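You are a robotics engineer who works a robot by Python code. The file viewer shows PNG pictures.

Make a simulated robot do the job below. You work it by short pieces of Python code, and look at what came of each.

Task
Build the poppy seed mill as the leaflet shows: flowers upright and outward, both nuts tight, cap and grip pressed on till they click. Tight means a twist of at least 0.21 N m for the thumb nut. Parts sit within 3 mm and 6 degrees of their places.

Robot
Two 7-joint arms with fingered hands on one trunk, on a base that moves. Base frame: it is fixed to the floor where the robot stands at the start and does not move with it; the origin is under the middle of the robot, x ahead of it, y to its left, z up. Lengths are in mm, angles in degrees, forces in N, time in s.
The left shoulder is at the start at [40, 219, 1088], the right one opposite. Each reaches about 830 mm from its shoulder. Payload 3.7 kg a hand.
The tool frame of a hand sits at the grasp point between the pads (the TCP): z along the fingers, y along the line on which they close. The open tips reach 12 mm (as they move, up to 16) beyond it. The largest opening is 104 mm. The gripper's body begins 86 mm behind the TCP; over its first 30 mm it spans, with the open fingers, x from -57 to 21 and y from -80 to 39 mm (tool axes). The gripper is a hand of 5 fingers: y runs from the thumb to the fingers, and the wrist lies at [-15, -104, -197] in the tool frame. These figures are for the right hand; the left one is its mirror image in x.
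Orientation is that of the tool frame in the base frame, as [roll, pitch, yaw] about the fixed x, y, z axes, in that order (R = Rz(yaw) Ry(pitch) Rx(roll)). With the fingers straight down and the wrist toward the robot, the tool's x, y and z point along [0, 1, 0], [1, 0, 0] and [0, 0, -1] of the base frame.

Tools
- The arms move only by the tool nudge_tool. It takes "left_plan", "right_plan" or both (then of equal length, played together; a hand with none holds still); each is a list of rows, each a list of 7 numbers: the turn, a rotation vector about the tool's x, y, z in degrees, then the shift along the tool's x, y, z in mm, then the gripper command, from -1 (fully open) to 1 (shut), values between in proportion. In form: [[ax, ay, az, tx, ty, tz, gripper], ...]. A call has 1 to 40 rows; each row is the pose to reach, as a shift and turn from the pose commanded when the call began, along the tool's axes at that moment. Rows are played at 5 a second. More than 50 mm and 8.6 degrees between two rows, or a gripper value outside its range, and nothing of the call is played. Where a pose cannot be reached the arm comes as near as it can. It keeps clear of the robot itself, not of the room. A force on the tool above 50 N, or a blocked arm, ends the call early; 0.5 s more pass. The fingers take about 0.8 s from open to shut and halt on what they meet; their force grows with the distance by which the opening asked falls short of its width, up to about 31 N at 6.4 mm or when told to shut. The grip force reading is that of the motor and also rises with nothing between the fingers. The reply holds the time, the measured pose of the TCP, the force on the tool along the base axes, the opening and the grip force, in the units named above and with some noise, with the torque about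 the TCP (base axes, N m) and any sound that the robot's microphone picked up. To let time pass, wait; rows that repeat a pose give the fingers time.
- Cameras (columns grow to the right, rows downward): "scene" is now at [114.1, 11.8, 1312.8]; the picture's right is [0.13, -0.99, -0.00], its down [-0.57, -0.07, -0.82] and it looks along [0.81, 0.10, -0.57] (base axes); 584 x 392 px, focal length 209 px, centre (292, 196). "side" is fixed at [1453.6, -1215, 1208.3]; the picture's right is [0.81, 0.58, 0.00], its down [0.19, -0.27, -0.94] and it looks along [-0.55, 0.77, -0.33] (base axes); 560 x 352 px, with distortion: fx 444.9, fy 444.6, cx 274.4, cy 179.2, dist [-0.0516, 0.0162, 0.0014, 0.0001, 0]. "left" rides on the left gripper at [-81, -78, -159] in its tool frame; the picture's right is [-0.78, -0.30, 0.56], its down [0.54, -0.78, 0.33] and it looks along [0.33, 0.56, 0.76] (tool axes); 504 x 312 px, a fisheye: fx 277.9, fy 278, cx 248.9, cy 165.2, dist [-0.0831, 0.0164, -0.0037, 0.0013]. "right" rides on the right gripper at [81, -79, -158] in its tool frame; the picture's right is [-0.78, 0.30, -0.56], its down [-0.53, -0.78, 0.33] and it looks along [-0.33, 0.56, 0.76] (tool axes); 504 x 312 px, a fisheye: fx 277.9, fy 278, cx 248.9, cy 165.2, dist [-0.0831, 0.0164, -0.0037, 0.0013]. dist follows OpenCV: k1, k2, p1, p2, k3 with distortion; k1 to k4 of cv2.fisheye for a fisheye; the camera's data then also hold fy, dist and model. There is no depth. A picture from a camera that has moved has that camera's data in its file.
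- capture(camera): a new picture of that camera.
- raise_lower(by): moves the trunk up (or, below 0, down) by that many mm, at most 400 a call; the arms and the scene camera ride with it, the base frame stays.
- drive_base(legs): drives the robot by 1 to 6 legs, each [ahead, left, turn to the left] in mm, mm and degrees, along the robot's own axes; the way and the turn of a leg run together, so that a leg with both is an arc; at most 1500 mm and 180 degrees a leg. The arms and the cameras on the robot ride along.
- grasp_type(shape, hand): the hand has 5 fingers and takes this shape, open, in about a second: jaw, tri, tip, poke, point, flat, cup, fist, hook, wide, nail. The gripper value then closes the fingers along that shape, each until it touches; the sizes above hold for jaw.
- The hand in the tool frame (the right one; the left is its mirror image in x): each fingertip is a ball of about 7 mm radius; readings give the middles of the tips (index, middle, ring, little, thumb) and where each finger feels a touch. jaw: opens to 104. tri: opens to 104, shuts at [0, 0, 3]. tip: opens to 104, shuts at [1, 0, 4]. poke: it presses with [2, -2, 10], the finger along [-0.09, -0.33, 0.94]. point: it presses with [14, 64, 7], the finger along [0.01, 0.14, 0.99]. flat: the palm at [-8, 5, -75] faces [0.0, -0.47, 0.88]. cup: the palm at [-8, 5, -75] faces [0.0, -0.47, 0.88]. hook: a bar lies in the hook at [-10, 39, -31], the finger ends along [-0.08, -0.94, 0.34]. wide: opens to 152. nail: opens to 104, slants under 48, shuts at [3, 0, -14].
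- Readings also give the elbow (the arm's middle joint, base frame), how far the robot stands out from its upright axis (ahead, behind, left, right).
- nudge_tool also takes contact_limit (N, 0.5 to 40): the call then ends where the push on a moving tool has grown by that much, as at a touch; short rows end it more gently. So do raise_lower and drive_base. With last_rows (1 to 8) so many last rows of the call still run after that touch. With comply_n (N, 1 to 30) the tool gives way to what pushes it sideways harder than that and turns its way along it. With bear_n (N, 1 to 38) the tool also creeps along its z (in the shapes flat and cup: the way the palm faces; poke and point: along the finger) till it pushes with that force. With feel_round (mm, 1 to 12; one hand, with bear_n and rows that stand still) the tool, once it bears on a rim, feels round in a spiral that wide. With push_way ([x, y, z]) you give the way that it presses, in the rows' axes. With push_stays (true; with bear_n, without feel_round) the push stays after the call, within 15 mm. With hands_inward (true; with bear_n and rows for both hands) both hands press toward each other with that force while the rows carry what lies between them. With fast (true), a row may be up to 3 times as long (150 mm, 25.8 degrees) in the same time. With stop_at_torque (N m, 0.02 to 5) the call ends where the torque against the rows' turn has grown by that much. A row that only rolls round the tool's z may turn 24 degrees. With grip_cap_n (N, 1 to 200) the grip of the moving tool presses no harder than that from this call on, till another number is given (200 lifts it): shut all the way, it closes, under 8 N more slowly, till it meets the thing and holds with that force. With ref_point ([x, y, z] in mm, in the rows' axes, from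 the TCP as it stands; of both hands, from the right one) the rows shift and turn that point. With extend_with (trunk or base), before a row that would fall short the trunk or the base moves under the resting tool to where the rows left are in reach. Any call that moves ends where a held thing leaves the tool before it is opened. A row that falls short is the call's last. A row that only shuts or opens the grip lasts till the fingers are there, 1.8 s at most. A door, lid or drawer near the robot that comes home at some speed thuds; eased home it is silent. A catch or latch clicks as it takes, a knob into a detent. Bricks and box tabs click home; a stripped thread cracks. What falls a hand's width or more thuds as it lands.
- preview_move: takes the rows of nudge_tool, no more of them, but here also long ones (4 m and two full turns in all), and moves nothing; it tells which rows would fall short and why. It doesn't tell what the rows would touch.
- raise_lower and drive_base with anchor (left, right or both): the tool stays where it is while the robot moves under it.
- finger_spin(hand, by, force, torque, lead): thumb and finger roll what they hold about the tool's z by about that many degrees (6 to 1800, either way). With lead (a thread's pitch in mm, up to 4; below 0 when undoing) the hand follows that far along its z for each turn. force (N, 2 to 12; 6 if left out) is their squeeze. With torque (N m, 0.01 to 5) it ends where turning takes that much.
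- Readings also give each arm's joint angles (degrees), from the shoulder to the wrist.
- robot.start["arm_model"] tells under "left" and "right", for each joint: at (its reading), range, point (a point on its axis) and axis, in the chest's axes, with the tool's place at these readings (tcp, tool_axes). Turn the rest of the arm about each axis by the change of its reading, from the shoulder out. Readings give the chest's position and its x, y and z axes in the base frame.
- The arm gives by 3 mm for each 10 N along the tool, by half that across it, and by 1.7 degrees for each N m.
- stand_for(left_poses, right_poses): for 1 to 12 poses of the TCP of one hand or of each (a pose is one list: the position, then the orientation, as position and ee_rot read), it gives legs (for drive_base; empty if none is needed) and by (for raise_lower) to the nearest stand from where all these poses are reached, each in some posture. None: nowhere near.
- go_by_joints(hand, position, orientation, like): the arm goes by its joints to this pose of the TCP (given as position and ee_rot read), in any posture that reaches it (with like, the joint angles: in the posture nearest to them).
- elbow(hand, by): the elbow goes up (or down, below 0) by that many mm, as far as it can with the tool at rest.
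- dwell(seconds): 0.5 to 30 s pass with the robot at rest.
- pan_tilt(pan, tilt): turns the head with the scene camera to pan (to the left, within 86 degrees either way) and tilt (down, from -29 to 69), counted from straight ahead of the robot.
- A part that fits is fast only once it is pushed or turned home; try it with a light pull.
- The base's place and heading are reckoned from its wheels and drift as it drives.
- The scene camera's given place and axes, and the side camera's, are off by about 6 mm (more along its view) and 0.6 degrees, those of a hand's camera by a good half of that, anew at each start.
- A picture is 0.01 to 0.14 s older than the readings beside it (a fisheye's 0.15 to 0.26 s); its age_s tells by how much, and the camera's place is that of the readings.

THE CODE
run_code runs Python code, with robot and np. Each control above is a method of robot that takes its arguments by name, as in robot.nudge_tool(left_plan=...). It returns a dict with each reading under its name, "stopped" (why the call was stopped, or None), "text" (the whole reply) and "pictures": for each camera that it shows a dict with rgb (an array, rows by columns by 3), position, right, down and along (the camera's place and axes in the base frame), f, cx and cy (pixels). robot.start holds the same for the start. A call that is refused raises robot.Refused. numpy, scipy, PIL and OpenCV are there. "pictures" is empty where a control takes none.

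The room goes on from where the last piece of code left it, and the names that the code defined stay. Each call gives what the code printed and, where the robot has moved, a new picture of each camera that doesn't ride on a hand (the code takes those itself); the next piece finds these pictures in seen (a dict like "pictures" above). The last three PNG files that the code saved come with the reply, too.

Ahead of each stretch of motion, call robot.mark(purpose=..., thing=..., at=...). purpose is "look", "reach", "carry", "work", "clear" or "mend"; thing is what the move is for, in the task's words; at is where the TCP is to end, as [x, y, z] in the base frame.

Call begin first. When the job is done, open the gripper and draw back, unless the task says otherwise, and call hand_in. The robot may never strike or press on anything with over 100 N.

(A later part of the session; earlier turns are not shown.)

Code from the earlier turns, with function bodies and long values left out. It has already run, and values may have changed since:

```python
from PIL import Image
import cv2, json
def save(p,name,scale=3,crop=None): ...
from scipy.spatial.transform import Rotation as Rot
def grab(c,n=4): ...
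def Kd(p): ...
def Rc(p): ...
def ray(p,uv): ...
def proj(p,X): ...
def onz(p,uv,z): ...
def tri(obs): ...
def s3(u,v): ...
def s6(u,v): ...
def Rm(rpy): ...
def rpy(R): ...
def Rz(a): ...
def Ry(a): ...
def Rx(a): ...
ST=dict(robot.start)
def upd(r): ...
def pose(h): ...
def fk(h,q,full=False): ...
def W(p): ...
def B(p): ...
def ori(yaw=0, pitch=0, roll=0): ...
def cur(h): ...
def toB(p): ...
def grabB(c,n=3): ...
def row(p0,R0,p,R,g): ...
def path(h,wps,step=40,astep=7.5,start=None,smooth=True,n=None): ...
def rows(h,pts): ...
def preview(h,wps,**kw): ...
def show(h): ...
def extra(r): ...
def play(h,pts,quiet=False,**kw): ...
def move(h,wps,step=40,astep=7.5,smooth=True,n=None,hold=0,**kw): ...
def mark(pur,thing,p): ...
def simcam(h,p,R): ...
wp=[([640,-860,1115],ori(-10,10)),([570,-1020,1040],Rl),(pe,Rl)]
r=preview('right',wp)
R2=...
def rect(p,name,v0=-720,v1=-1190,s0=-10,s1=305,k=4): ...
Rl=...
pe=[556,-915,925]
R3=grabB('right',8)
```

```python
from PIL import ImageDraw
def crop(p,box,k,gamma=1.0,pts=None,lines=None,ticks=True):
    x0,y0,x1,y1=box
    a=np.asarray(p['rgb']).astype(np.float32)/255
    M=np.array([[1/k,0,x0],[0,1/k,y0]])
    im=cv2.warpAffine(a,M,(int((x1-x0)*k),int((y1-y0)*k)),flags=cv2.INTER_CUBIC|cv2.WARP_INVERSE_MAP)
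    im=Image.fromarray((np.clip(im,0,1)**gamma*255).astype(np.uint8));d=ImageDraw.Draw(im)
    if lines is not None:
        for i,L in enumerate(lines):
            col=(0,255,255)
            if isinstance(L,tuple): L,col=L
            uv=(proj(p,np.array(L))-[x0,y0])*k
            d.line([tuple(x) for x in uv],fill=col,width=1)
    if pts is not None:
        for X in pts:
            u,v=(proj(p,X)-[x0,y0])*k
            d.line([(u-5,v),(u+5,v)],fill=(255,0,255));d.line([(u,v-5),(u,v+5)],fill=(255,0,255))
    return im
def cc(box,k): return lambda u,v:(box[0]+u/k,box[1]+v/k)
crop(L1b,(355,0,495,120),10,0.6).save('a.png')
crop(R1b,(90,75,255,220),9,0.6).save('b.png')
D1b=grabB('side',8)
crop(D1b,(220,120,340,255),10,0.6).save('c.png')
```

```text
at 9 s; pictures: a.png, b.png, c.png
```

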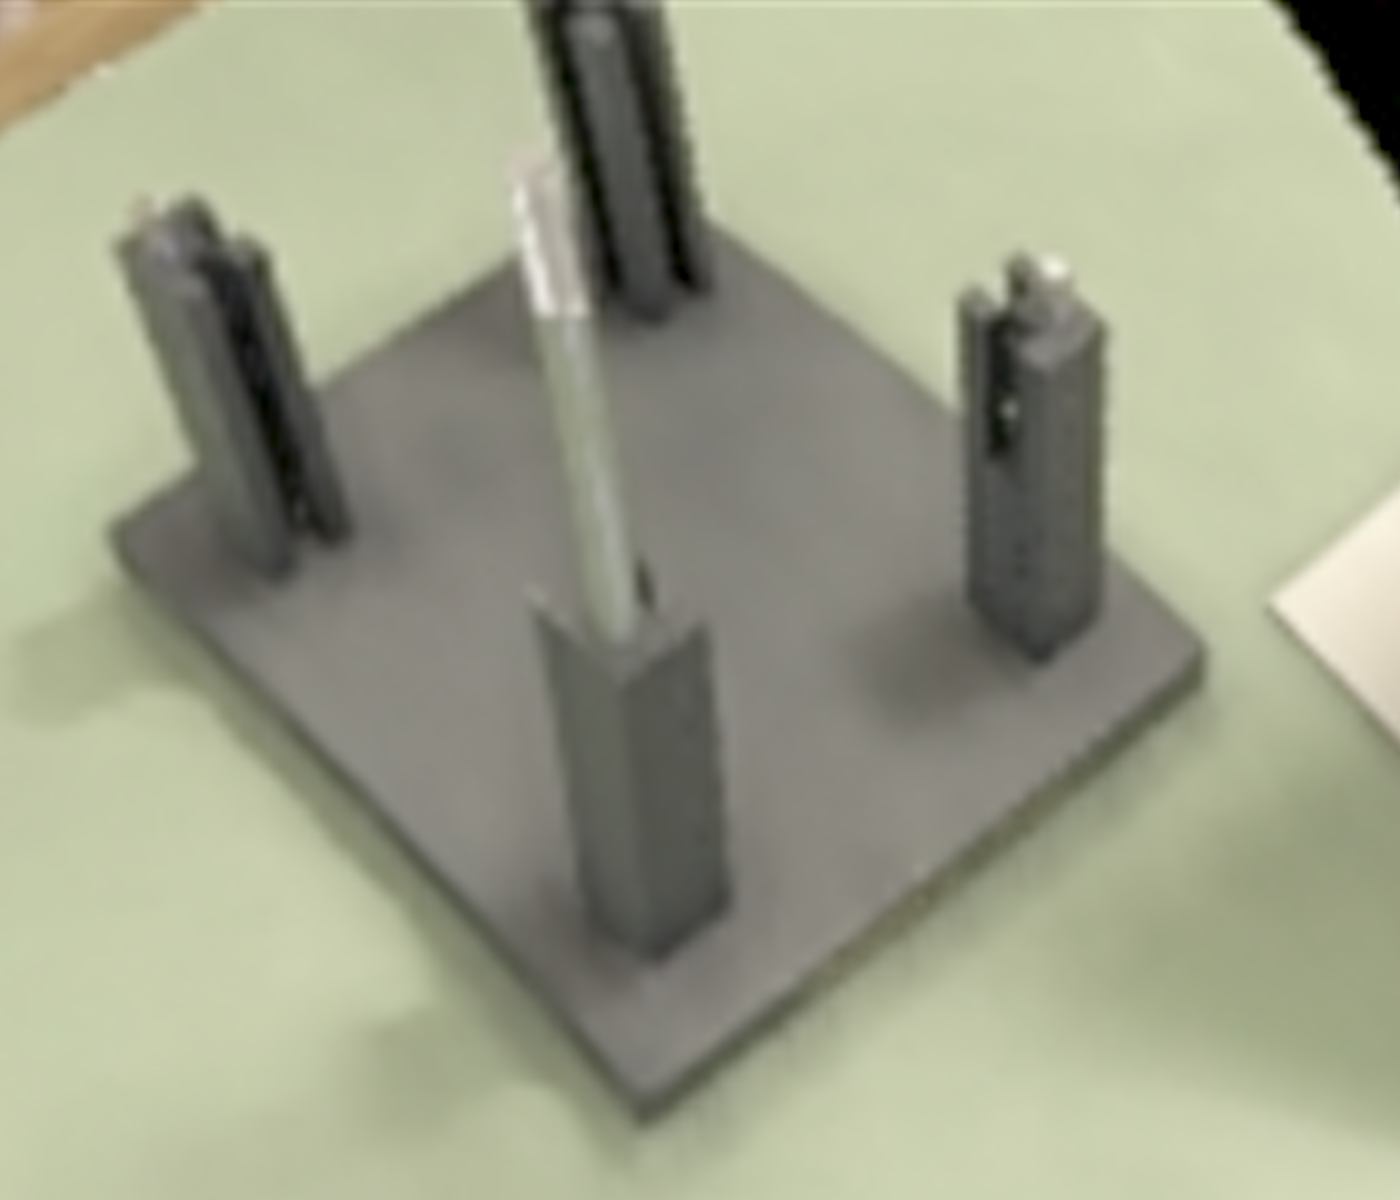

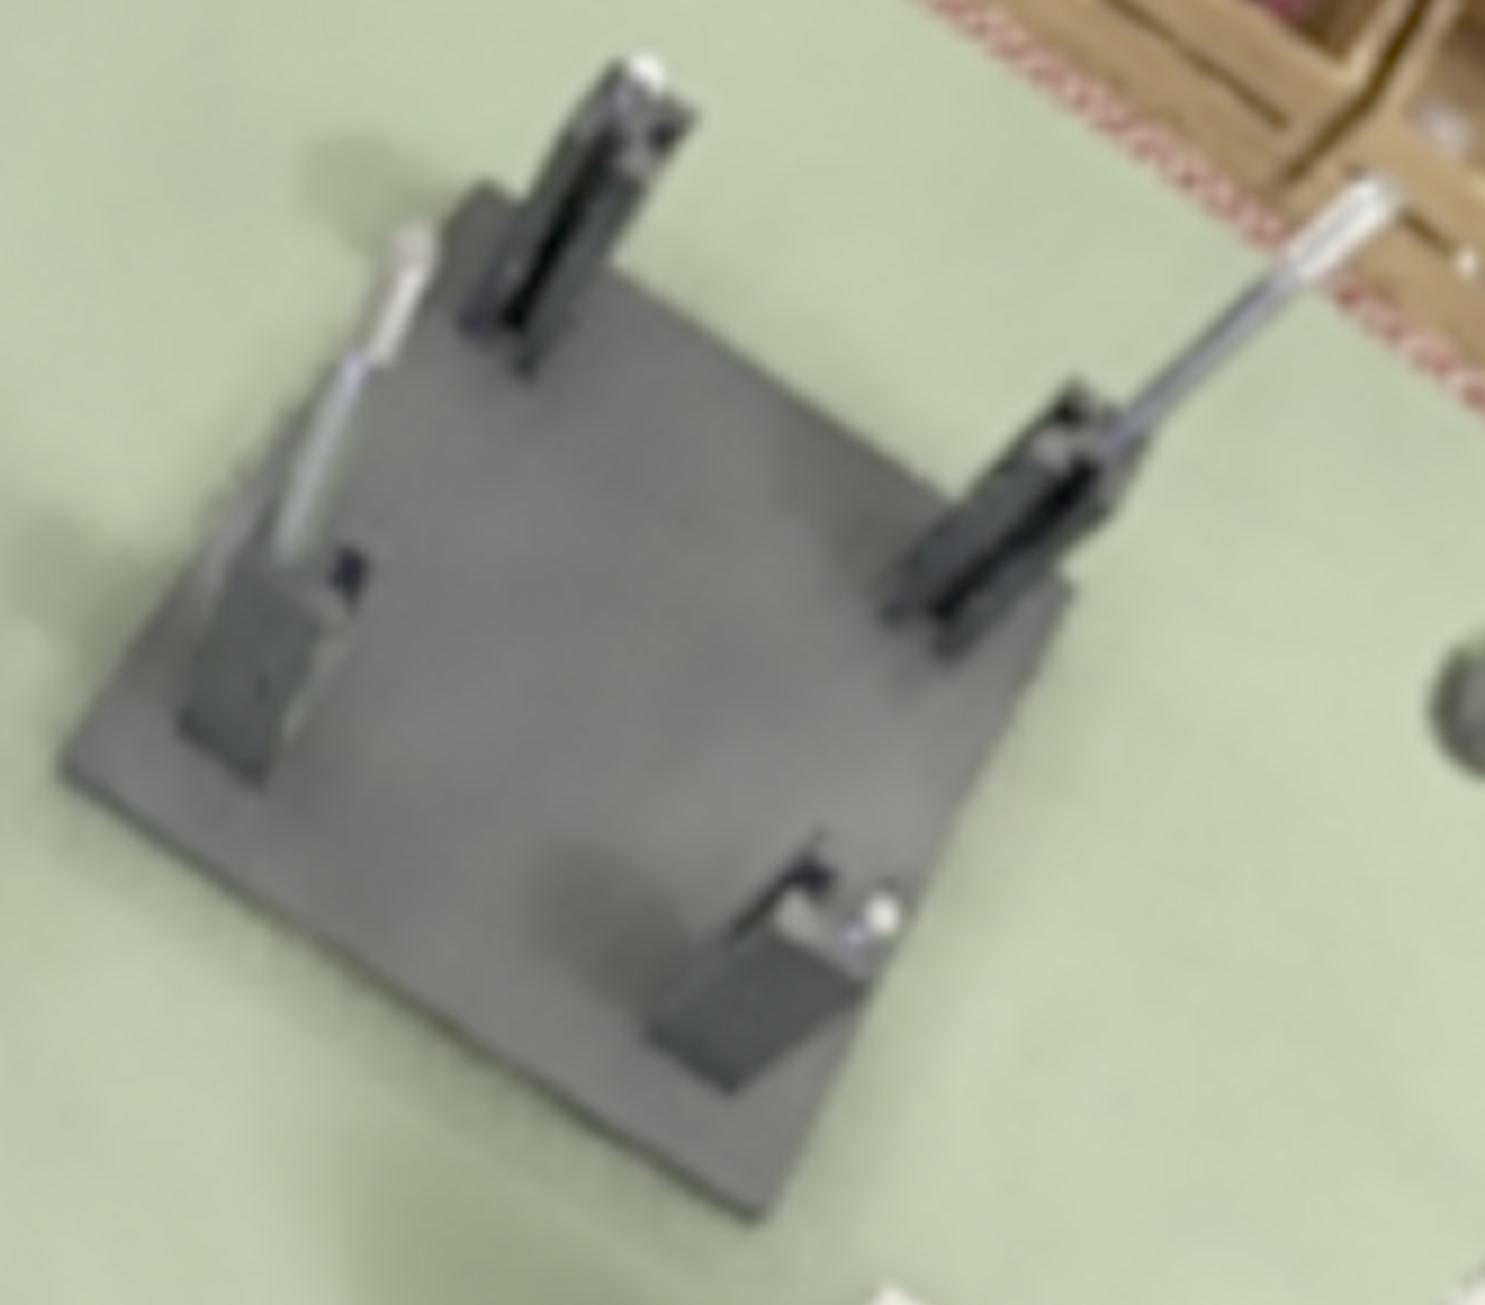

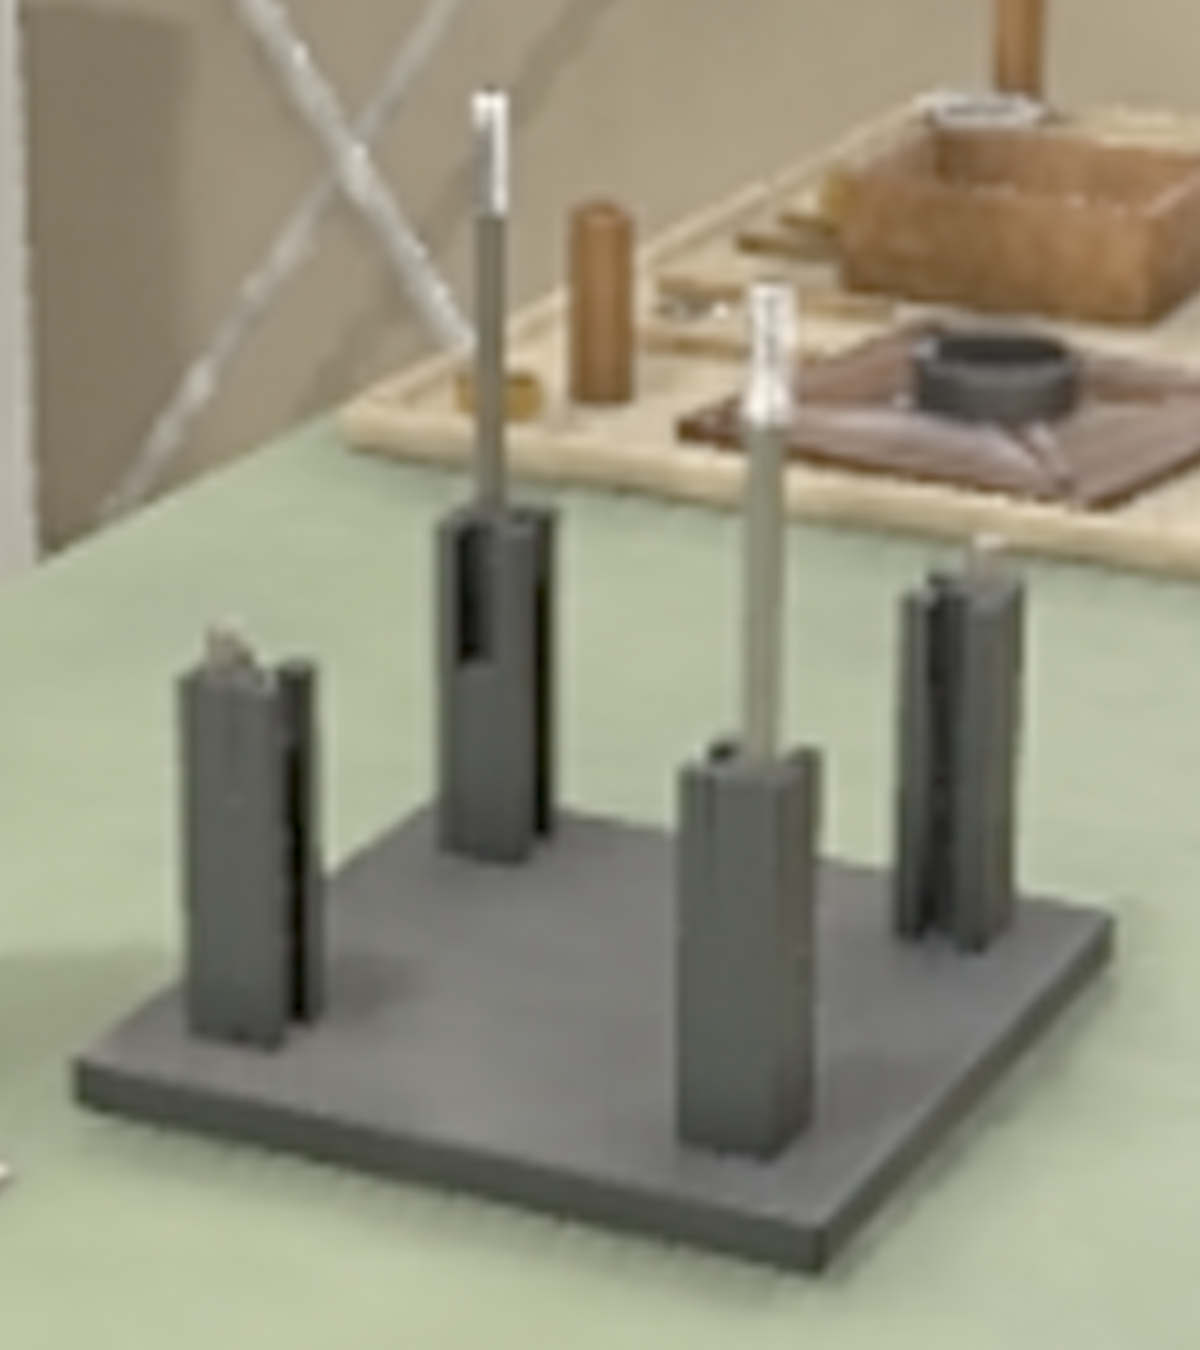

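```python
from scipy.optimize import least_squares
IM={}      # name -> dict(pic, cam, stand)
OBS=[]     # (image, key, uv)  key: str (free point) or ('m',xs,ys,zs)
def reg(name,p,cam,stand): IM[name]=dict(p=p,cam=cam,stand=stand)
reg('S0',S0b,'scene',0);reg('L0',L0b,'left',0);reg('R0',R0b,'right',0);reg('D',D1b,'side',None)
reg('S1',S1b,'scene',1);reg('L1',L1b,'left',1);reg('R1',R1b,'right',1);reg('R2',R2,'right',1);reg('R3',R3,'right',1)
CAMC={c:np.zeros(6) for c in('left','right','scene','side')}
STC={0:np.zeros(3),1:np.zeros(3)};STP={0:np.zeros(3),1:np.array([235,-463,0.])}
IMC={}
MP=dict(u=842,v=-610,z=790,yaw=0,a=88,t=10,o=72,i=52,h=75,r=65,H=170,hp=85)
PTS={}
def corr(p,cam,stand,camc=None,stc=None,imc=None):
    c=(camc or CAMC)[cam].copy()
    if imc is not None: c=c+imc
    R=Rc(p);U,_,Vt=np.linalg.svd(R);R=U@Vt
    pos=np.array(p['position'])+R@c[3:];R=R@Rot.from_rotvec(np.radians(c[:3])).as_matrix()
    if stand is not None:
        s=(stc or STC)[stand];Q=Rz(s[2]);pos=Q@(pos-STP[stand])+STP[stand]+[s[0],s[1],0];R=Q@R
    q=dict(p);q['position']=pos;q['right'],q['down'],q['along']=R.T
    return q
def C(name):
    e=IM[name];return corr(e['p'],e['cam'],e['stand'],imc=IMC.get(name))
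def mw(x,mp=None):
    mp=mp or MP
    return np.array(x,float)@Rz(mp['yaw']).T+[mp['u'],mp['v'],mp['z']]
def mpt(key,mp): return mw([eval(s,{},mp) for s in key.split(',')],mp)
def add(img,f,d):
    for k,uv in d.items():
        OBS[:]=[o for o in OBS if not(o[0]==img and o[1]==k)]
        OBS.append((img,k,np.array(f(*uv),float)))
def BA(verbose=True,sig=0.4):
    imgs=sorted({o[0] for o in OBS});cams=list(CAMC);sts=[s for s in STC if s!=1];mk=list(MP)
    free=sorted({o[1] for o in OBS if ',' not in o[1]})
    free=[k for k in free if sum(o[1]==k for o in OBS)>=2]
    for k in free:
        if k not in PTS: PTS[k]=tri([(C(o[0]),o[2]) for o in OBS if o[1]==k])[0]
    by={n:[o for o in OBS if o[0]==n and (',' in o[1] or o[1] in free)] for n in imgs}
    imgs=[n for n in imgs if by[n]]
    x0=np.concatenate([CAMC[c] for c in cams]+[STC[s] for s in sts]+[[MP[k] for k in mk]]+[IMC.get(n,np.zeros(6)) for n in imgs]+[PTS[k] for k in free])
    def un(x):
        i=0;cc_={};sc={1:np.zeros(3)};ic={};pt={}
        for c in cams: cc_[c]=x[i:i+6];i+=6
        for s in sts: sc[s]=x[i:i+3];i+=3
        mp=dict(zip(mk,x[i:i+len(mk)]));i+=len(mk)
        for n in imgs: ic[n]=x[i:i+6];i+=6
        for k in free: pt[k]=x[i:i+3];i+=3
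        return cc_,sc,mp,ic,pt
    pri=dict(left=[.22]*3+[2]*3,right=[.22]*3+[2]*3,scene=[.4]*3+[4,4,6],side=[.8]*3+[15]*3)
    MP0=dict(MP)
    def res(x,det=False):
        cc_,sc,mp,ic,pt=un(x);r=[];D={}
        cache={}
        for n in imgs:
            e=IM[n];q=corr(e['p'],e['cam'],e['stand'],cc_,sc,ic[n])
            X=[]
            for o in by[n]:
                k=o[1]
                if k in pt: X.append(pt[k])
                else:
                    if k not in cache: cache[k]=mpt(k,mp)
                    X.append(cache[k])
            d=proj(q,np.array(X))-np.array([o[2] for o in by[n]]);D[n]=d
            d=d.ravel()/sig;r.append(np.sign(d)*np.sqrt(2*(np.sqrt(1+d*d/2)-1)*2))
            r.append(ic[n]/([.06]*3+[.35]*3))
        if det: return D
        for c in cams: r.append(cc_[c]/pri[c])
        for s in sts: r.append(sc[s]/[25,25,2])
        r.append([(mp[k]-MP0[k])/50 for k in mk])
        return np.concatenate(r)
    s=least_squares(res,x0,method='lm')
    cc_,sc,mp,ic,pt=un(s.x);CAMC.update(cc_);STC.update(sc);MP.update(mp);IMC.update(ic);PTS.update(pt)
    if verbose:
        D=res(s.x,True)
        print('rms',{n:round(float(np.sqrt((d**2).mean())),2) for n,d in D.items()})
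        for n in imgs:
            for o,d in zip(by[n],D[n]):
                if np.abs(d).max()>1.0: print('  big',n,o[1],d.round(1))
        print('MP',{k:round(float(v),1) for k,v in MP.items()})
        print('cam',{k:v.round(2).tolist() for k,v in CAMC.items()});print('st',{k:v.round(2).tolist() for k,v in STC.items()})
add('L1',cc((355,0),10),{'a,a,0':(108,530),'-a,a,0':(645,1098),'-a,a,-t':(645,1125),'-a,-a,0':(1205,648),'-a,-a,-t':(1203,682),'-o,o,0':(650,967),'-o,o,h':(622,683),'-o,i,0':(733,905),'-o,i,h':(708,622),'-i,o,h':(533,612),'-o,-i,0':(1040,665),'-o,-i,h':(1045,370),'-o,-o,h':(1107,325),'-o,-o,0':(1103,608),'i,o,0':(278,580),'i,i,0':(355,530),'o,o,h':(113,243),'-r,r,H':(535,165),'-r,-r,hp':(1052,268),'r,r,hp':(143,207)})
add('R1',cc((90,75),9),{'-a,a,0':(58,757),'-a,-a,0':(762,1218),'a,-a,0':(1077,588),'a,a,0':(483,178),'-o,o,0':(176,728),'-o,i,0':(258,790),'-o,-i,0':(645,1035),'-o,-o,0':(733,1095),'-o,-o,h':(868,992),'i,o,0':(460,325),'i,i,0':(528,380),'o,i,h':(697,113),'i,-i,0':(878,612),'i,-o,0':(950,665),'o,-i,h':(1078,378),'-r,r,H':(415,243),'r,-r,H':(1380,195),'r,r,hp':(643,72),'-r,-r,hp':(882,913)})
add('D',cc((220,120),10),{'-a,-a,0':(73,1060),'-a,-a,-t':(76,1105),'a,-a,0':(822,1228),'a,-a,-t':(820,1275),'a,a,0':(1115,915),'-o,-o,0':(188,1035),'-o,-o,h':(180,678),'-i,-o,0':(280,1052),'i,-o,0':(678,1147),'o,-o,0':(770,1163),'o,-i,0':(815,1125),'i,-o,h':(680,770),'-o,i,0':(442,852),'-i,i,0':(520,865),'-o,i,h':(440,522),'i,i,0':(895,938),'o,i,0':(980,953),'o,o,h':(1025,580),'-r,r,H':(491,93),'r,-r,H':(773,283),'-r,-r,hp':(227,625),'r,r,hp':(986,540)})
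BA()
crop(L0b,(160,0,430,240),6).save('a.png')
crop(R0b,(0,0,220,160),7).save('b.png')
crop(S1b,(15,180,275,330),7).save('c.png')
```

```text
rms {'D': 0.27, 'L1': 0.42, 'R1': 0.36}
  big L1 -o,-o,0 [-0.5  1.3]
MP {'u': 831.9, 'v': -600.3, 'z': 797.9, 'yaw': -0.4, 'a': 88.4, 't': 12.4, 'o': 70.0, 'i': 48.7, 'h': 83.9, 'r': 62.4, 'H': 185.1, 'hp': 95.1}
cam {'left': [-0.19, -0.06, 0.33, -0.83, 0.64, -0.41], 'right': [0.04, 0.16, -0.21, 0.56, 0.19, 1.17], 'scene': [0.0, 0.0, 0.0, 0.0, 0.0, 0.0], 'side': [0.07, -0.02, -0.03, -7.35, -6.31, 5.81]}
st {0: [0.0, 0.0, 0.0], 1: [0.0, 0.0, 0.0]}
at 9 s; pictures: a.png, b.png, c.png
```

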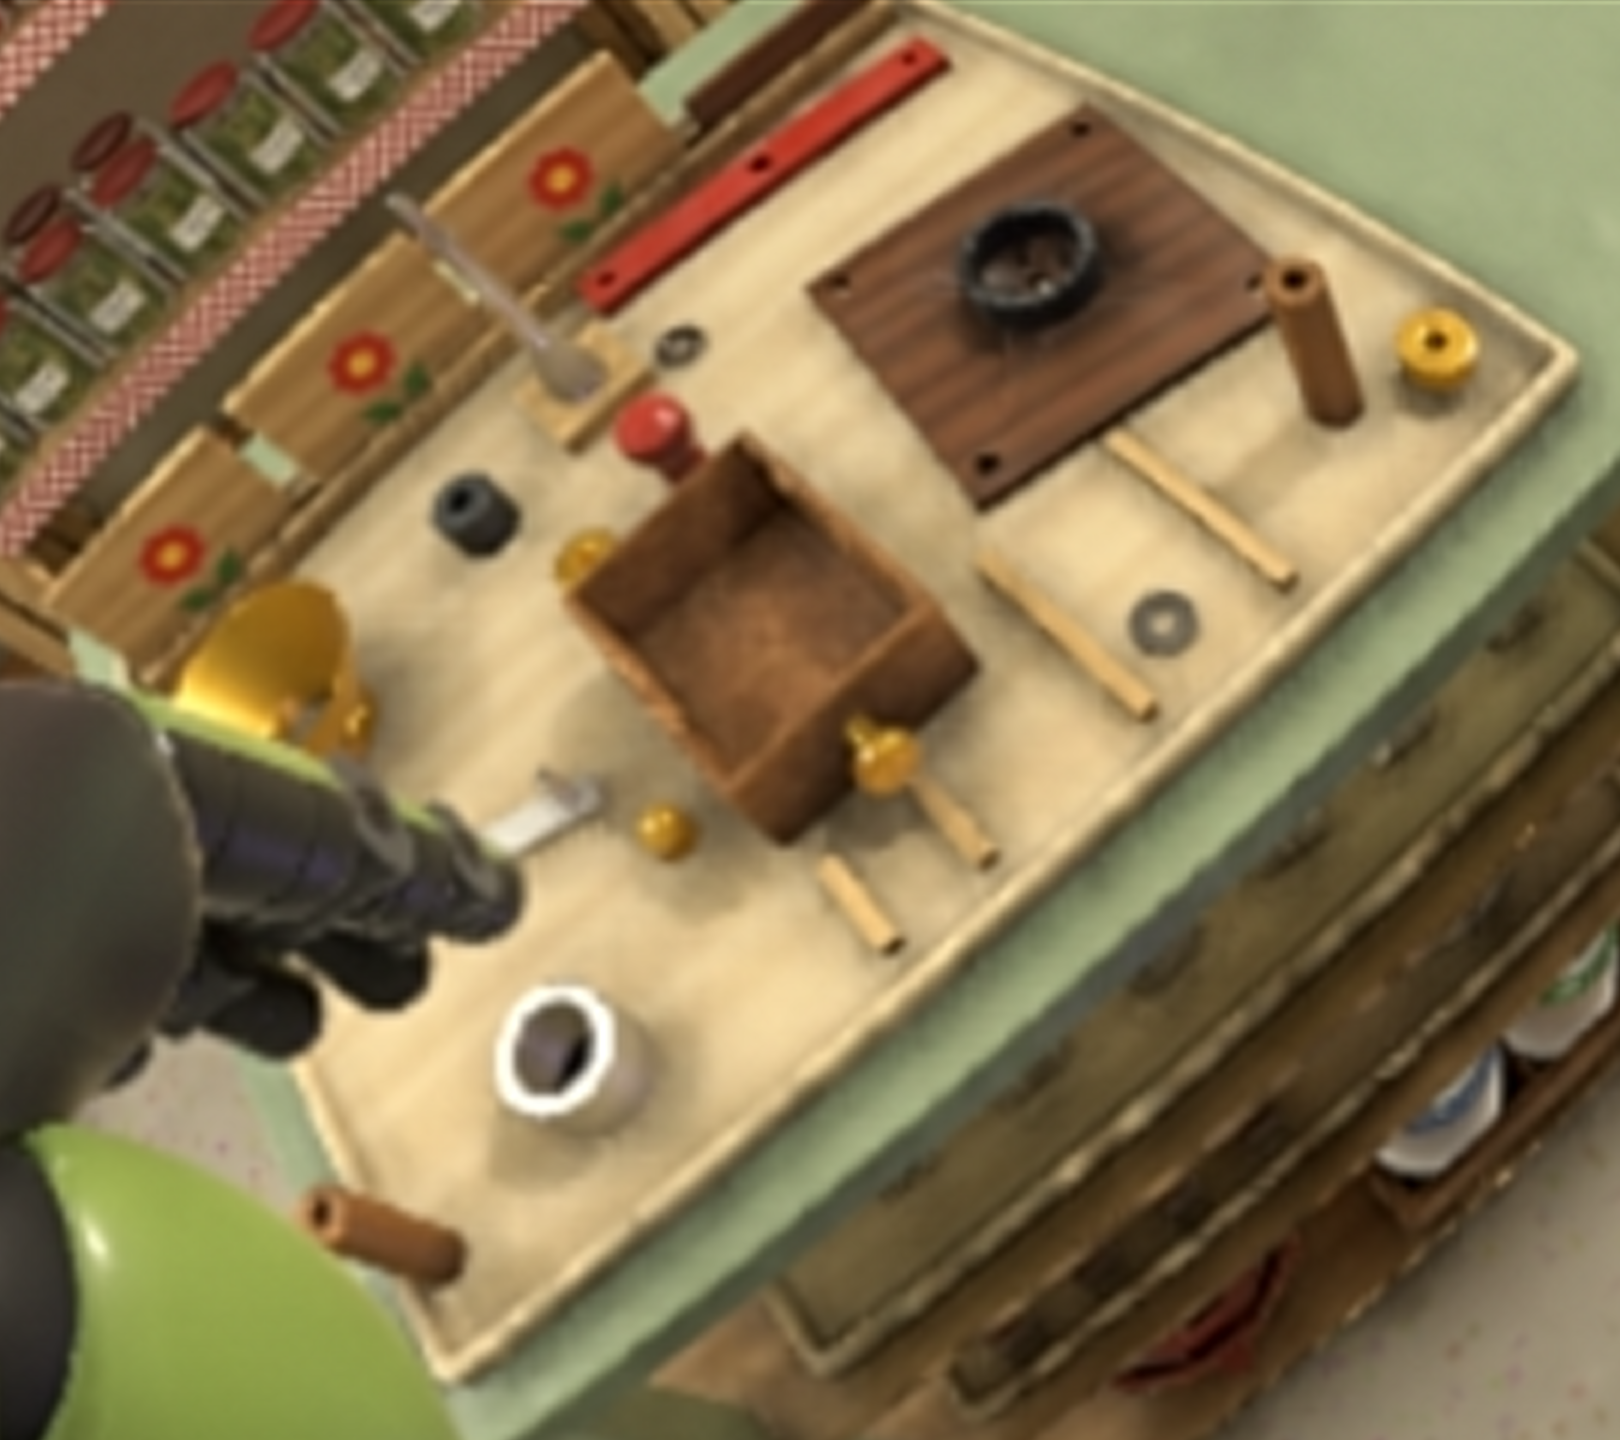

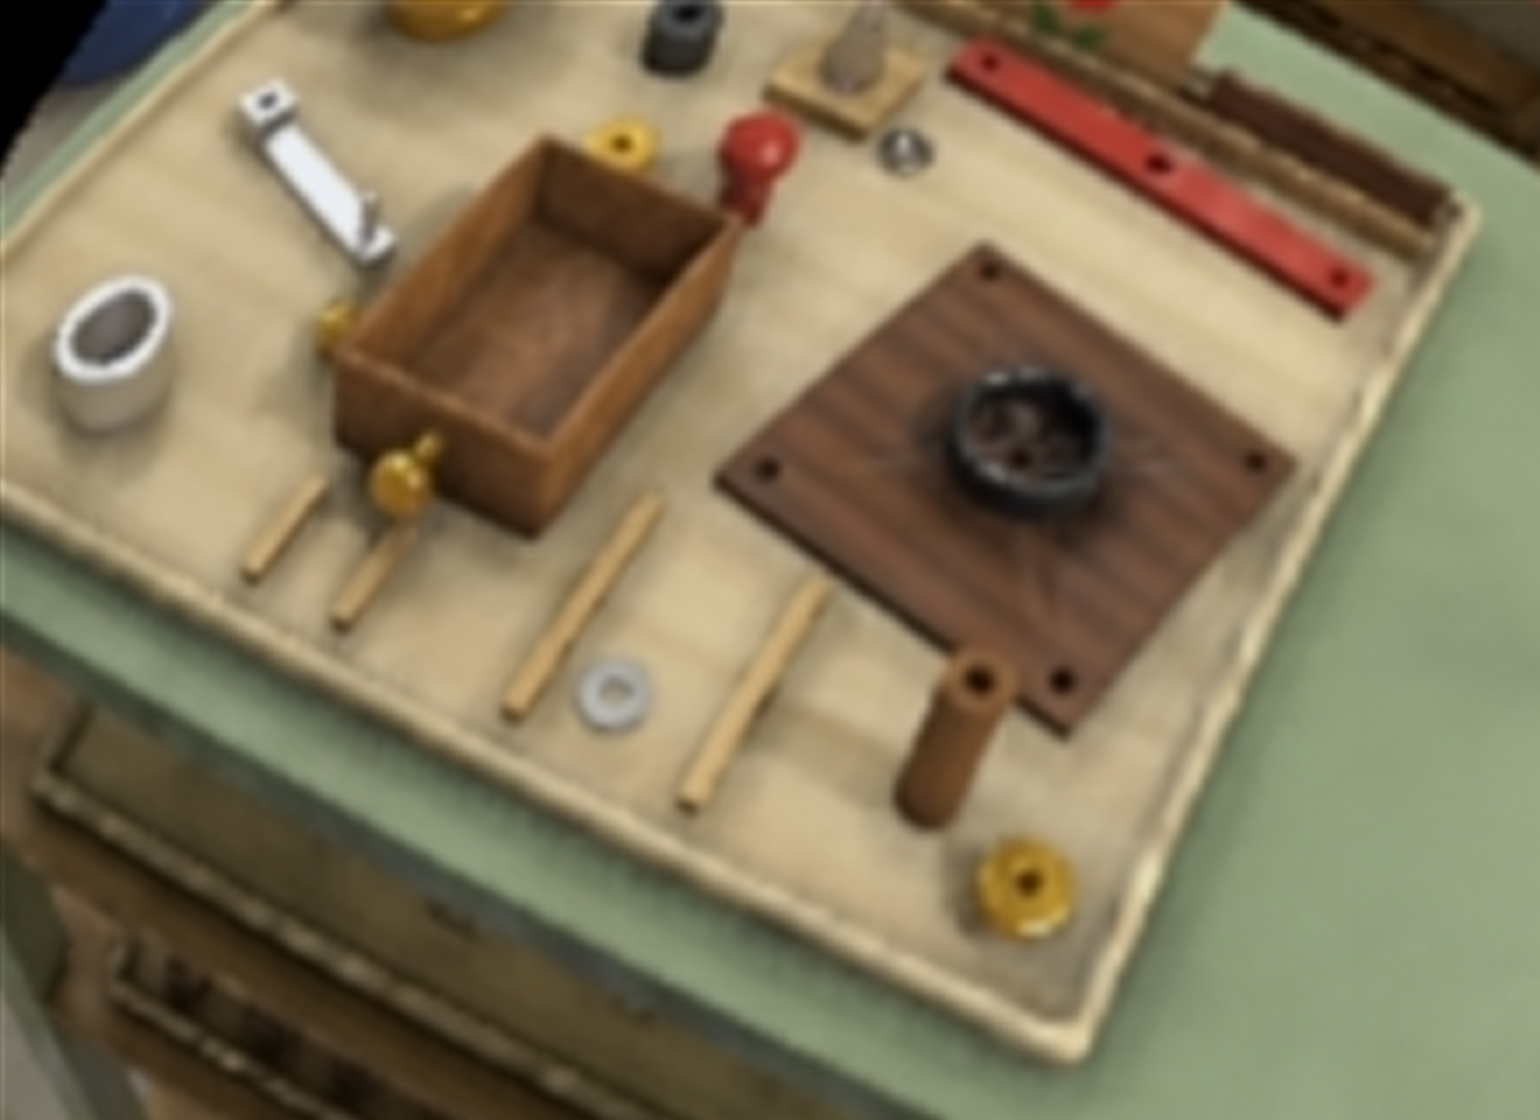

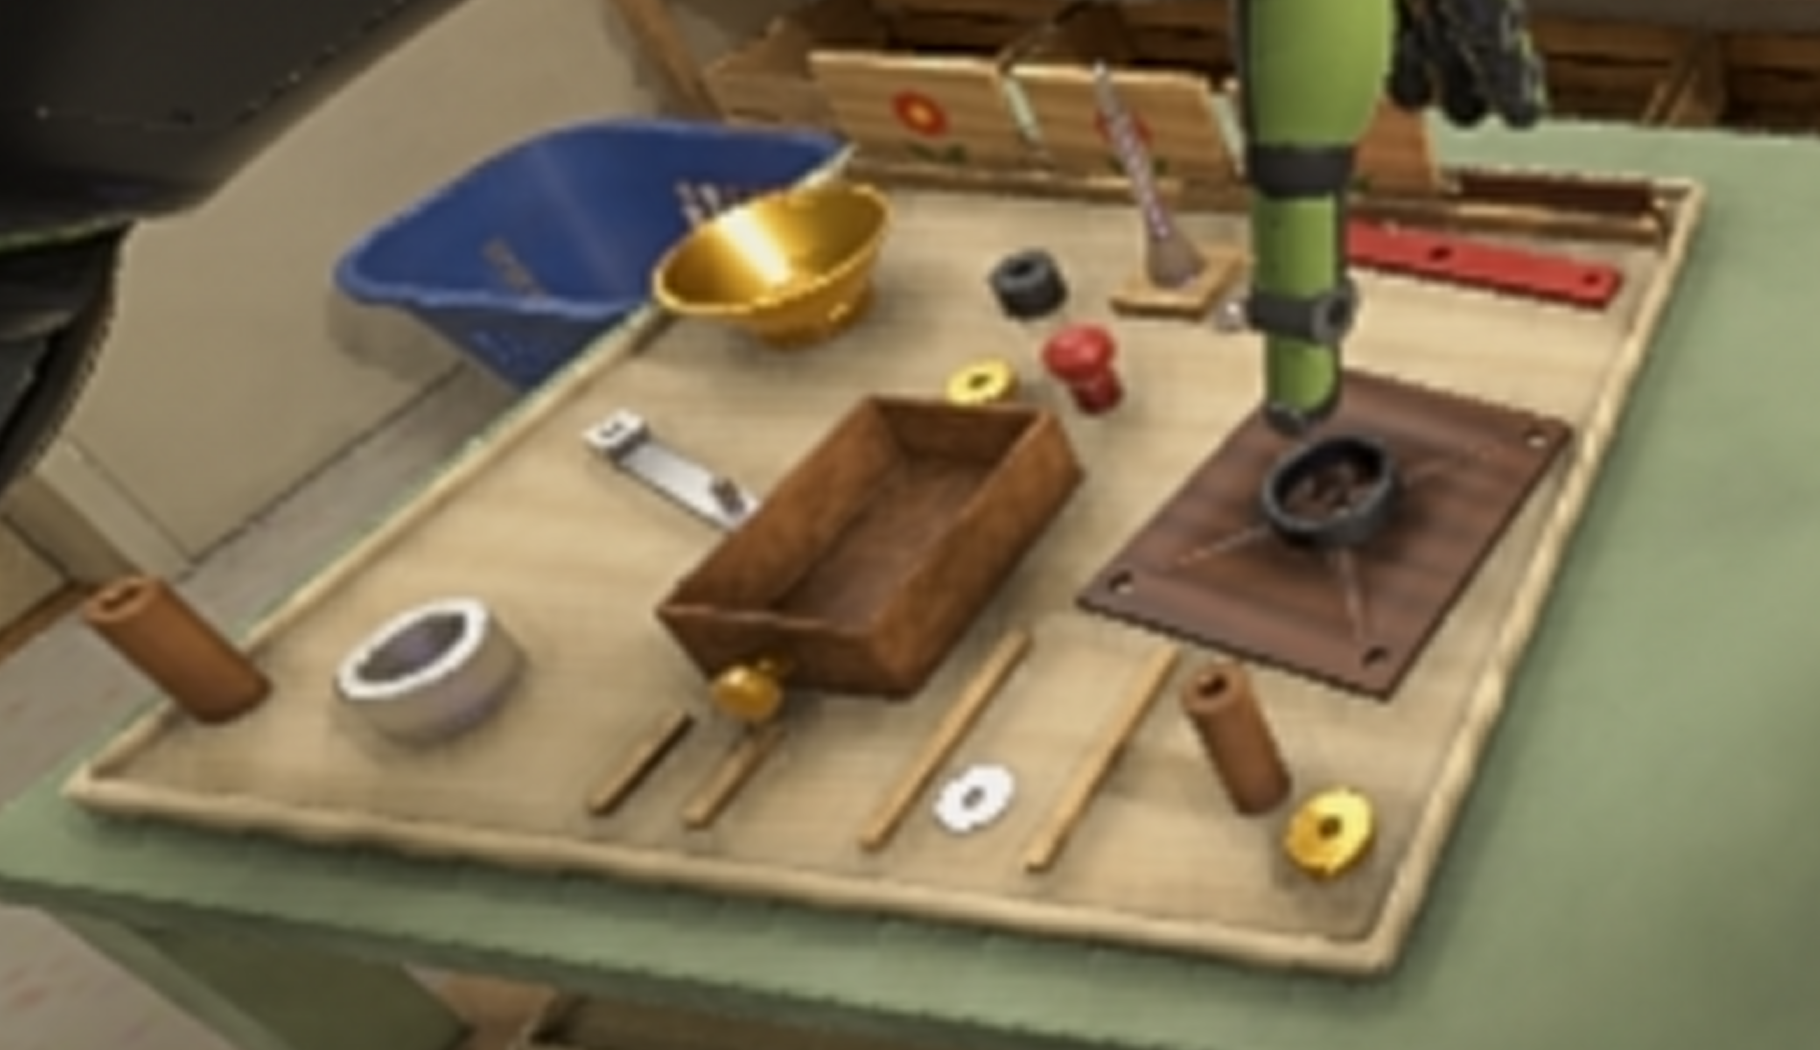

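```python
add('L0',cc((160,0),6),dict(brL=(604,279),brM=(761,162),brR=(909,60),dkBR=(1081,130),dkBL=(840,287),dkFL=(987,465),dkFR=(1254,283),sl1=(1295,281),sl2=(321,1214),nut1=(1437,342),wa1=(1165,624),wa2=(680,347),ring=(556,1050),spacer=(461,503),fl1=(171,556),fl2=(361,364),fl3=(561,179),shaft=(396,201),p1TL=(45,607),p1TR=(205,428),p2TL=(222,402),p2TR=(398,234),p3TR=(607,50),drBL=(563,597),drBR=(748,433),drFR=(925,592),drFL=(728,795),knob=(886,760),pin=(544,776),trFR=(1572,355),trFL=(450,1375),railTL=(683,103)))
add('R0',cc((0,0),7),dict(brL=(989,63),brM=(1158,163),brR=(1340,277),dkBR=(1255,461),dkBL=(989,271),dkFL=(766,470),dkFR=(1063,681),sl1=(980,680),nut1=(1029,882),nut2=(622,144),wa1=(614,694),wa2=(905,151),ring=(114,328),spacer=(686,12),hub=(267,101),pin=(370,197),drBL=(545,137),drBR=(743,220),drFR=(550,462),drFL=(333,355),knob=(401,484),trFR=(1080,1048),trBR=(1476,207),railTL=(1226,72),railTR=(1450,190)))
add('S1',cc((15,180),7),dict(brM=(1439,254),brR=(1597,279),dkBR=(1535,437),dkFL=(1121,583),dkFR=(1376,657),sl1=(1213,687),sl2=(117,600),nut1=(1330,829),nut2=(981,383),wa1=(974,797),ring=(412,650),spacer=(1020,268),hub=(612,432),pin=(718,485),fl1=(918,113),shaft=(1101,65),p1TL=(808,54),p1TR=(997,62),p2TL=(1008,66),p2TR=(1208,77),drBL=(870,398),drBR=(1047,405),drFR=(872,635),drFL=(657,610),knob=(748,693),trFR=(1388,960),trFL=(68,790),trBR=(1700,183),railTL=(1462,178),railTR=(1652,186)))
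crop(D1b,(250,112,425,190),10).save('a.png')
crop(S1b,(320,180,400,280),10,.7).save('b.png')
im1=crop(L1b,(180,100,340,312),5);im2=crop(R1b,(0,0,90,100),8)
def side(*ims):
    o=Image.new('RGB',(sum(i.width for i in ims),max(i.height for i in ims)));x=0
    for i in ims: o.paste(i,(x,0));x+=i.width
    return o
side(im1,im2).save('c.png')
```

```text
at 9 s; pictures: a.png, b.png, c.png
```

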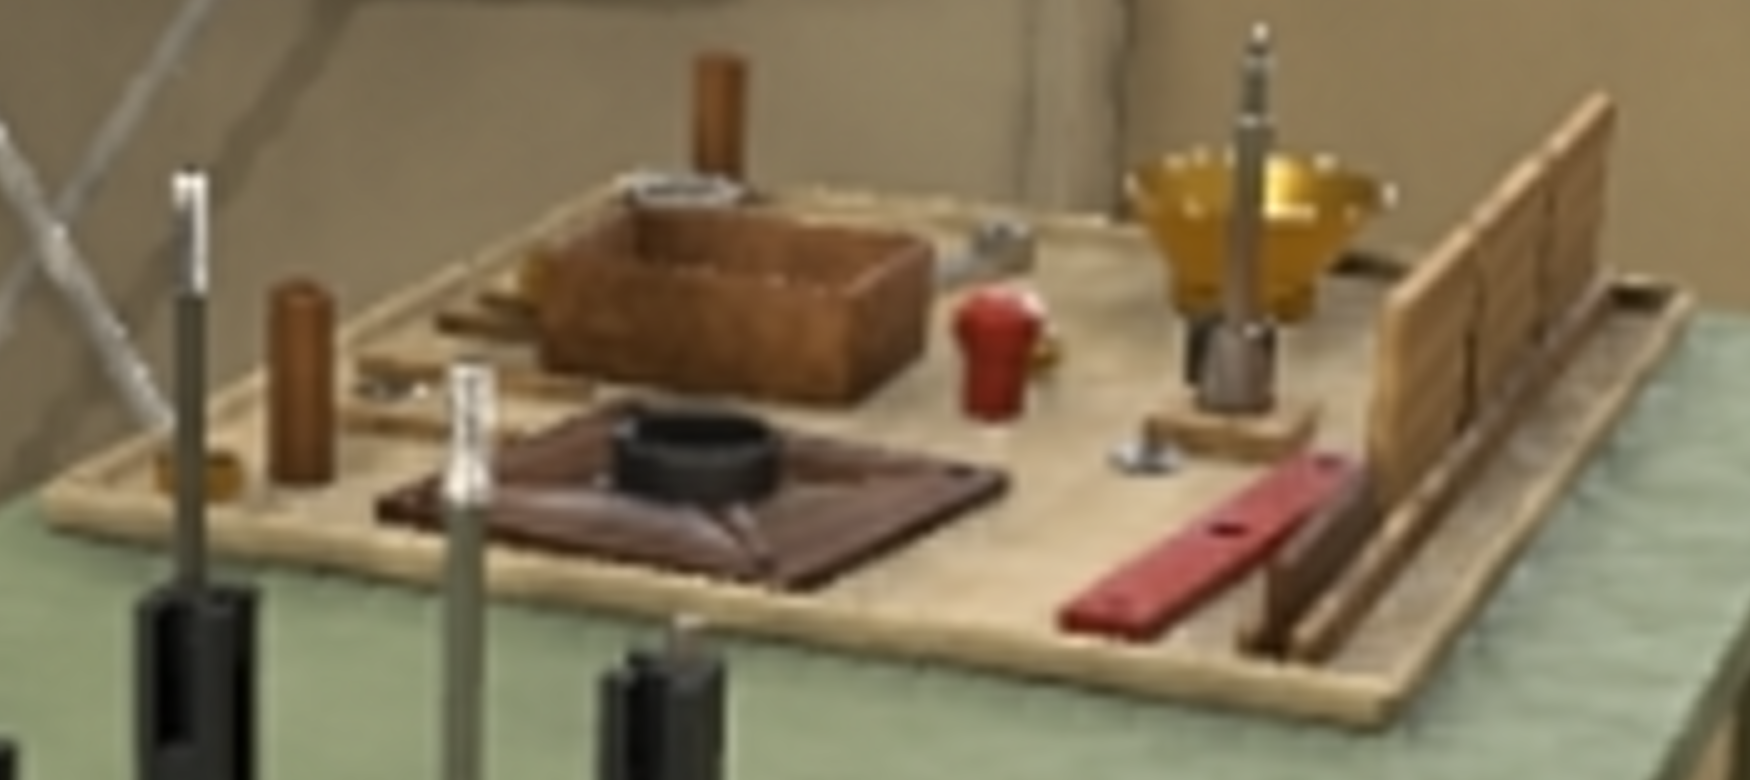

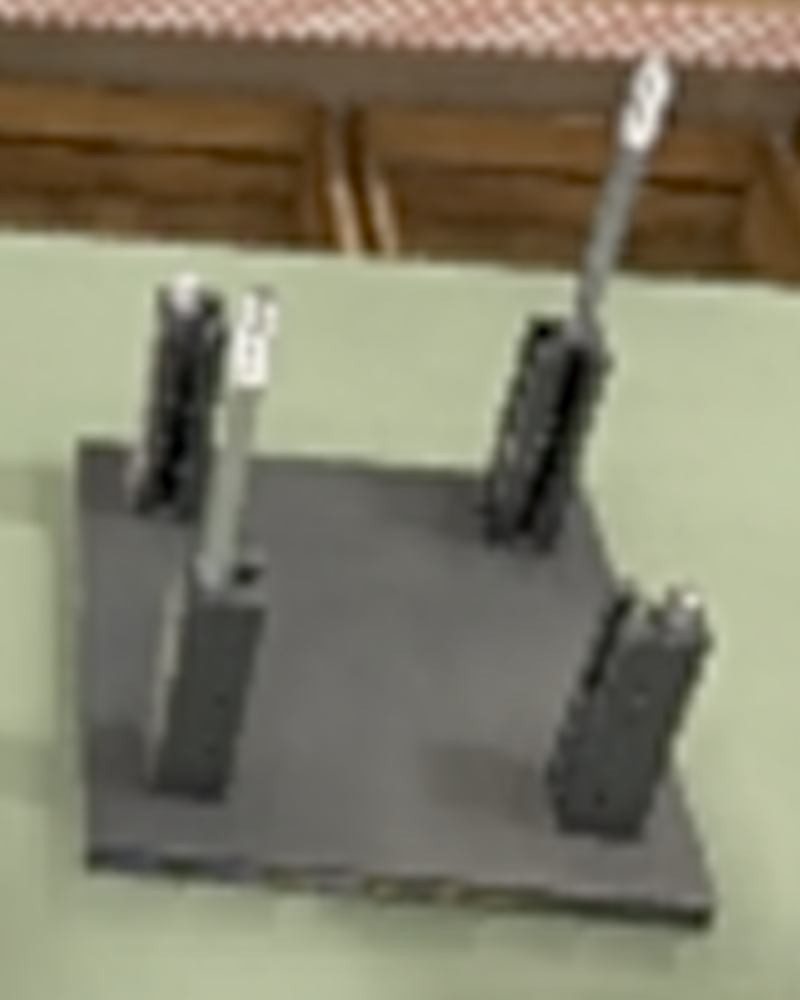

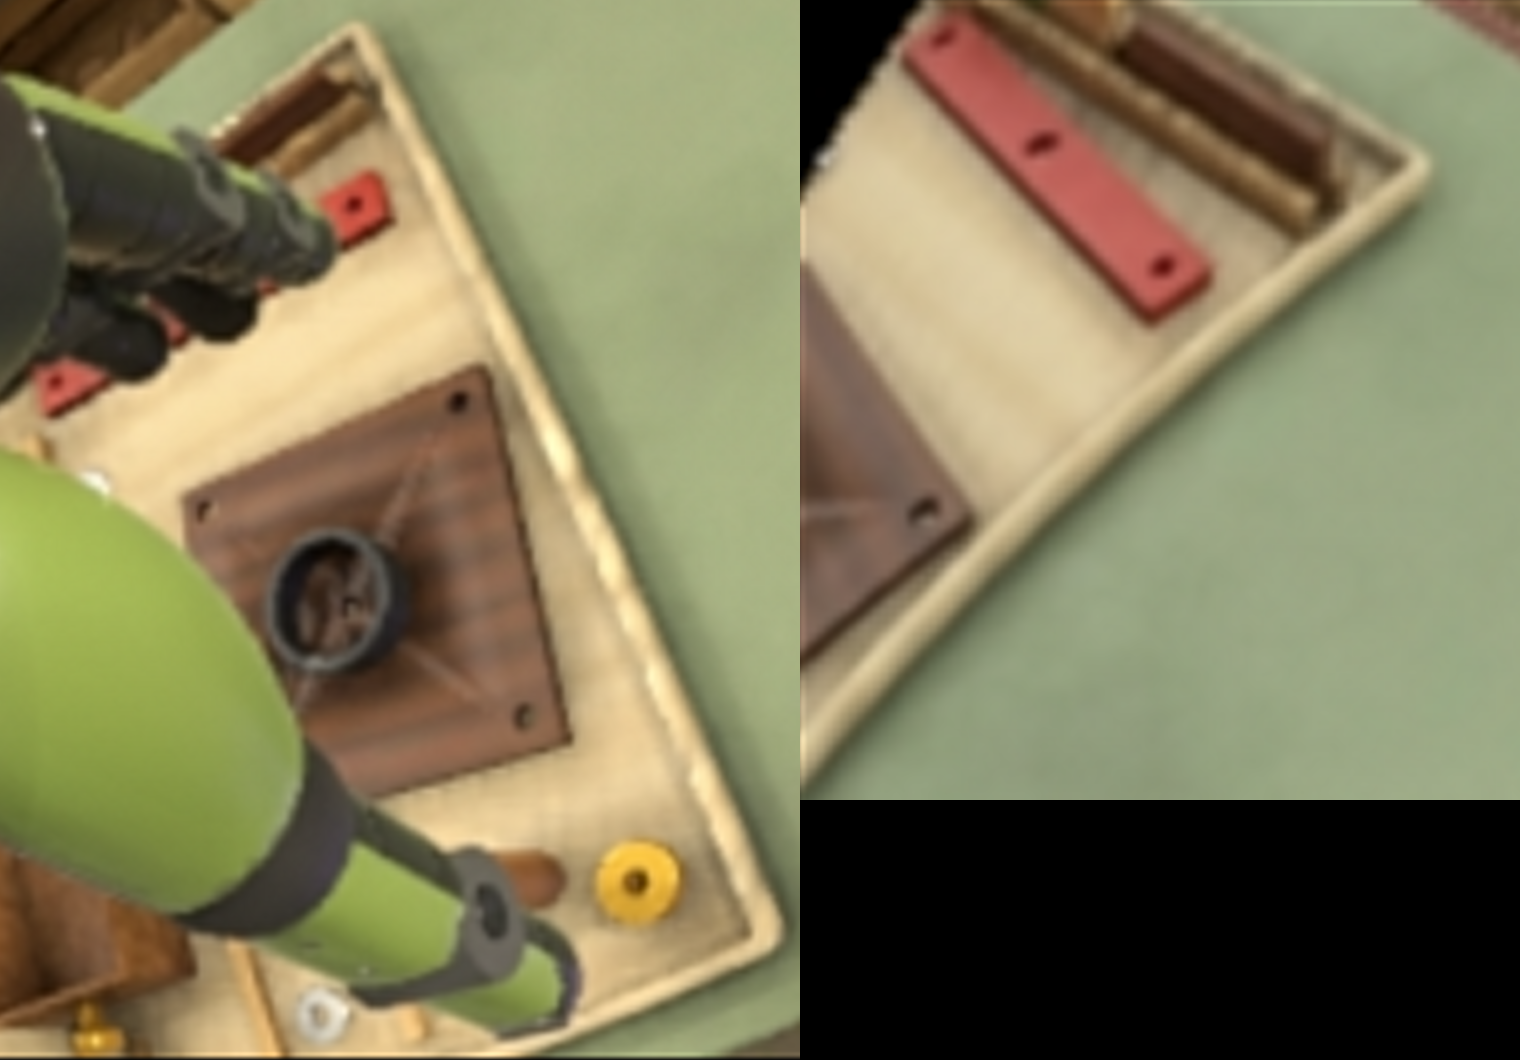

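```python
add('D',cc((250,112),10),dict(sl1=(302,290),sl2=(721,57),shaft=(1259,27),brR=(1115,603),brM=(1224,528),brL=(1329,462),dkBL=(958,471),ring=(686,189),wa1=(390,386),wa2=(1145,455),nut1=(199,456),p1TL=(1605,92),p3TR=(1388,298),railTR=(1274,572),drBR=(853,287),drBL=(930,238),trFR=(42,495),trBR=(1392,690)))
add('S1',cc((320,180),10),{'a,a,0':(77,440),'-a,a,0':(86,848),'-a,-a,0':(714,905),'-r,r,H':(259,297),'r,-r,H':(655,65),'r,r,hp':(185,283),'-r,-r,hp':(690,600),'-o,o,0':(154,792),'-o,i,0':(222,800),'-o,-i,0':(560,833),'-o,-o,0':(643,840)})
add('L1',cc((180,100),5),dict(brR=(353,205),brL=(56,382),dkBR=(458,402),dkBL=(204,509),dkFR=(526,716),nut1=(637,882),wa1=(322,1013),trBR=(358,28),trFR=(775,938),railTR=(322,68)))
add('R1',lambda u,v:((u-800)/8,v/8),dict(brL=(944,38),brM=(1042,143),brR=(1161,266),dkBR=(926,511),trBR=(1426,160),railTL=(1140,22),railTR=(1333,135)))
add('S0',s3,dict(wa1=(901,719),nut1=(1028,708),trFR=(1067,741),trBR=(991,538),ring=(688,698),sl1=(995,665),fl3=(874,530),fl2=(794,531),fl1=(713,532),knob=(812,695),hub=(679,638)))
add('S0',s3,{'a,a,0':(1178,561),'-a,a,0':(1233,628),'-a,-a,0':(1363,623)})
BA()
for k,v in PTS.items(): print(k,v.round(1))
```

```text
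rms {'D': 0.28, 'L0': 0.37, 'L1': 0.4, 'R0': 0.25, 'R1': 0.34, 'S0': 0.37, 'S1': 0.33}
  big D railTR [ 1.  -0.3]
  big L0 drFR [1.8 0.9]
  big L1 -o,-o,0 [-0.5  1.5]
  big R0 drFR [ 0.2 -1.2]
  big S0 a,a,0 [-0.4 -1.3]
MP {'u': 831.9, 'v': -600.3, 'z': 800.9, 'yaw': -0.3, 'a': 87.9, 't': 12.3, 'o': 69.7, 'i': 48.5, 'h': 83.5, 'r': 62.3, 'H': 184.3, 'hp': 94.4}
cam {'left': [-0.01, -0.11, 0.12, 0.19, 0.27, -0.75], 'right': [0.02, 0.14, -0.22, 1.34, -0.94, 1.18], 'scene': [0.31, 0.22, 0.1, -4.71, 3.71, -2.23], 'side': [0.09, -0.01, -0.06, -7.41, -8.46, 9.08]}
st {0: [0.93, -8.8, -0.06], 1: [0.0, 0.0, 0.0]}
brL [928.  -24.8 801.1]
brM [ 915.6 -112.9  801.7]
brR [ 905.  -200.1  801.1]
dkBL [820.9 -84.3 799.2]
dkBR [ 798.1 -206.9  798. ]
dkFL [698.7 -61.3 797.8]
dkFR [ 676. -184.  799.]
drBL [756.  81. 834.]
drBR [755.2  -6.5 835.6]
drFL [641.3  82.2 832.9]
drFR [641.5  -7.8 834.4]
fl1 [956.2 201.9 842. ]
fl2 [965.2  80.  835.7]
fl3 [956.1 -43.9 840.3]
hub [745.6 213.9 806.5]
knob [623.7  38.3 814.6]
nut1 [ 602.3 -201.5  806.2]
nut2 [798.   69.5 802.2]
p1TL [959.6 256.4 873.8]
p1TR [963.9 147.1 872.7]
p2TL [954.7 131.9 879.7]
p2TR [966.5  25.6 871.6]
p3TR [956.7 -99.5 876.2]
pin [715.1 128.8 817.3]
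railTL [ 958.4 -113.   824.8]
railTR [ 958.3 -220.5  825. ]
ring [624.3 177.3 818.5]
shaft [884.2  18.1 931.1]
sl1 [ 620.8 -162.7  855.9]
sl2 [609.8 258.9 856.1]
spacer [865.   89.9 814. ]
trBR [ 993.9 -235.3  798.8]
trFL [569.1 274.4 797.5]
trFR [ 565.3 -235.2  797.8]
wa1 [604.9 -59.5 793.8]
wa2 [865.8 -22.6 794. ]
at 9 s; pictures: none, as the robot has not moved
```

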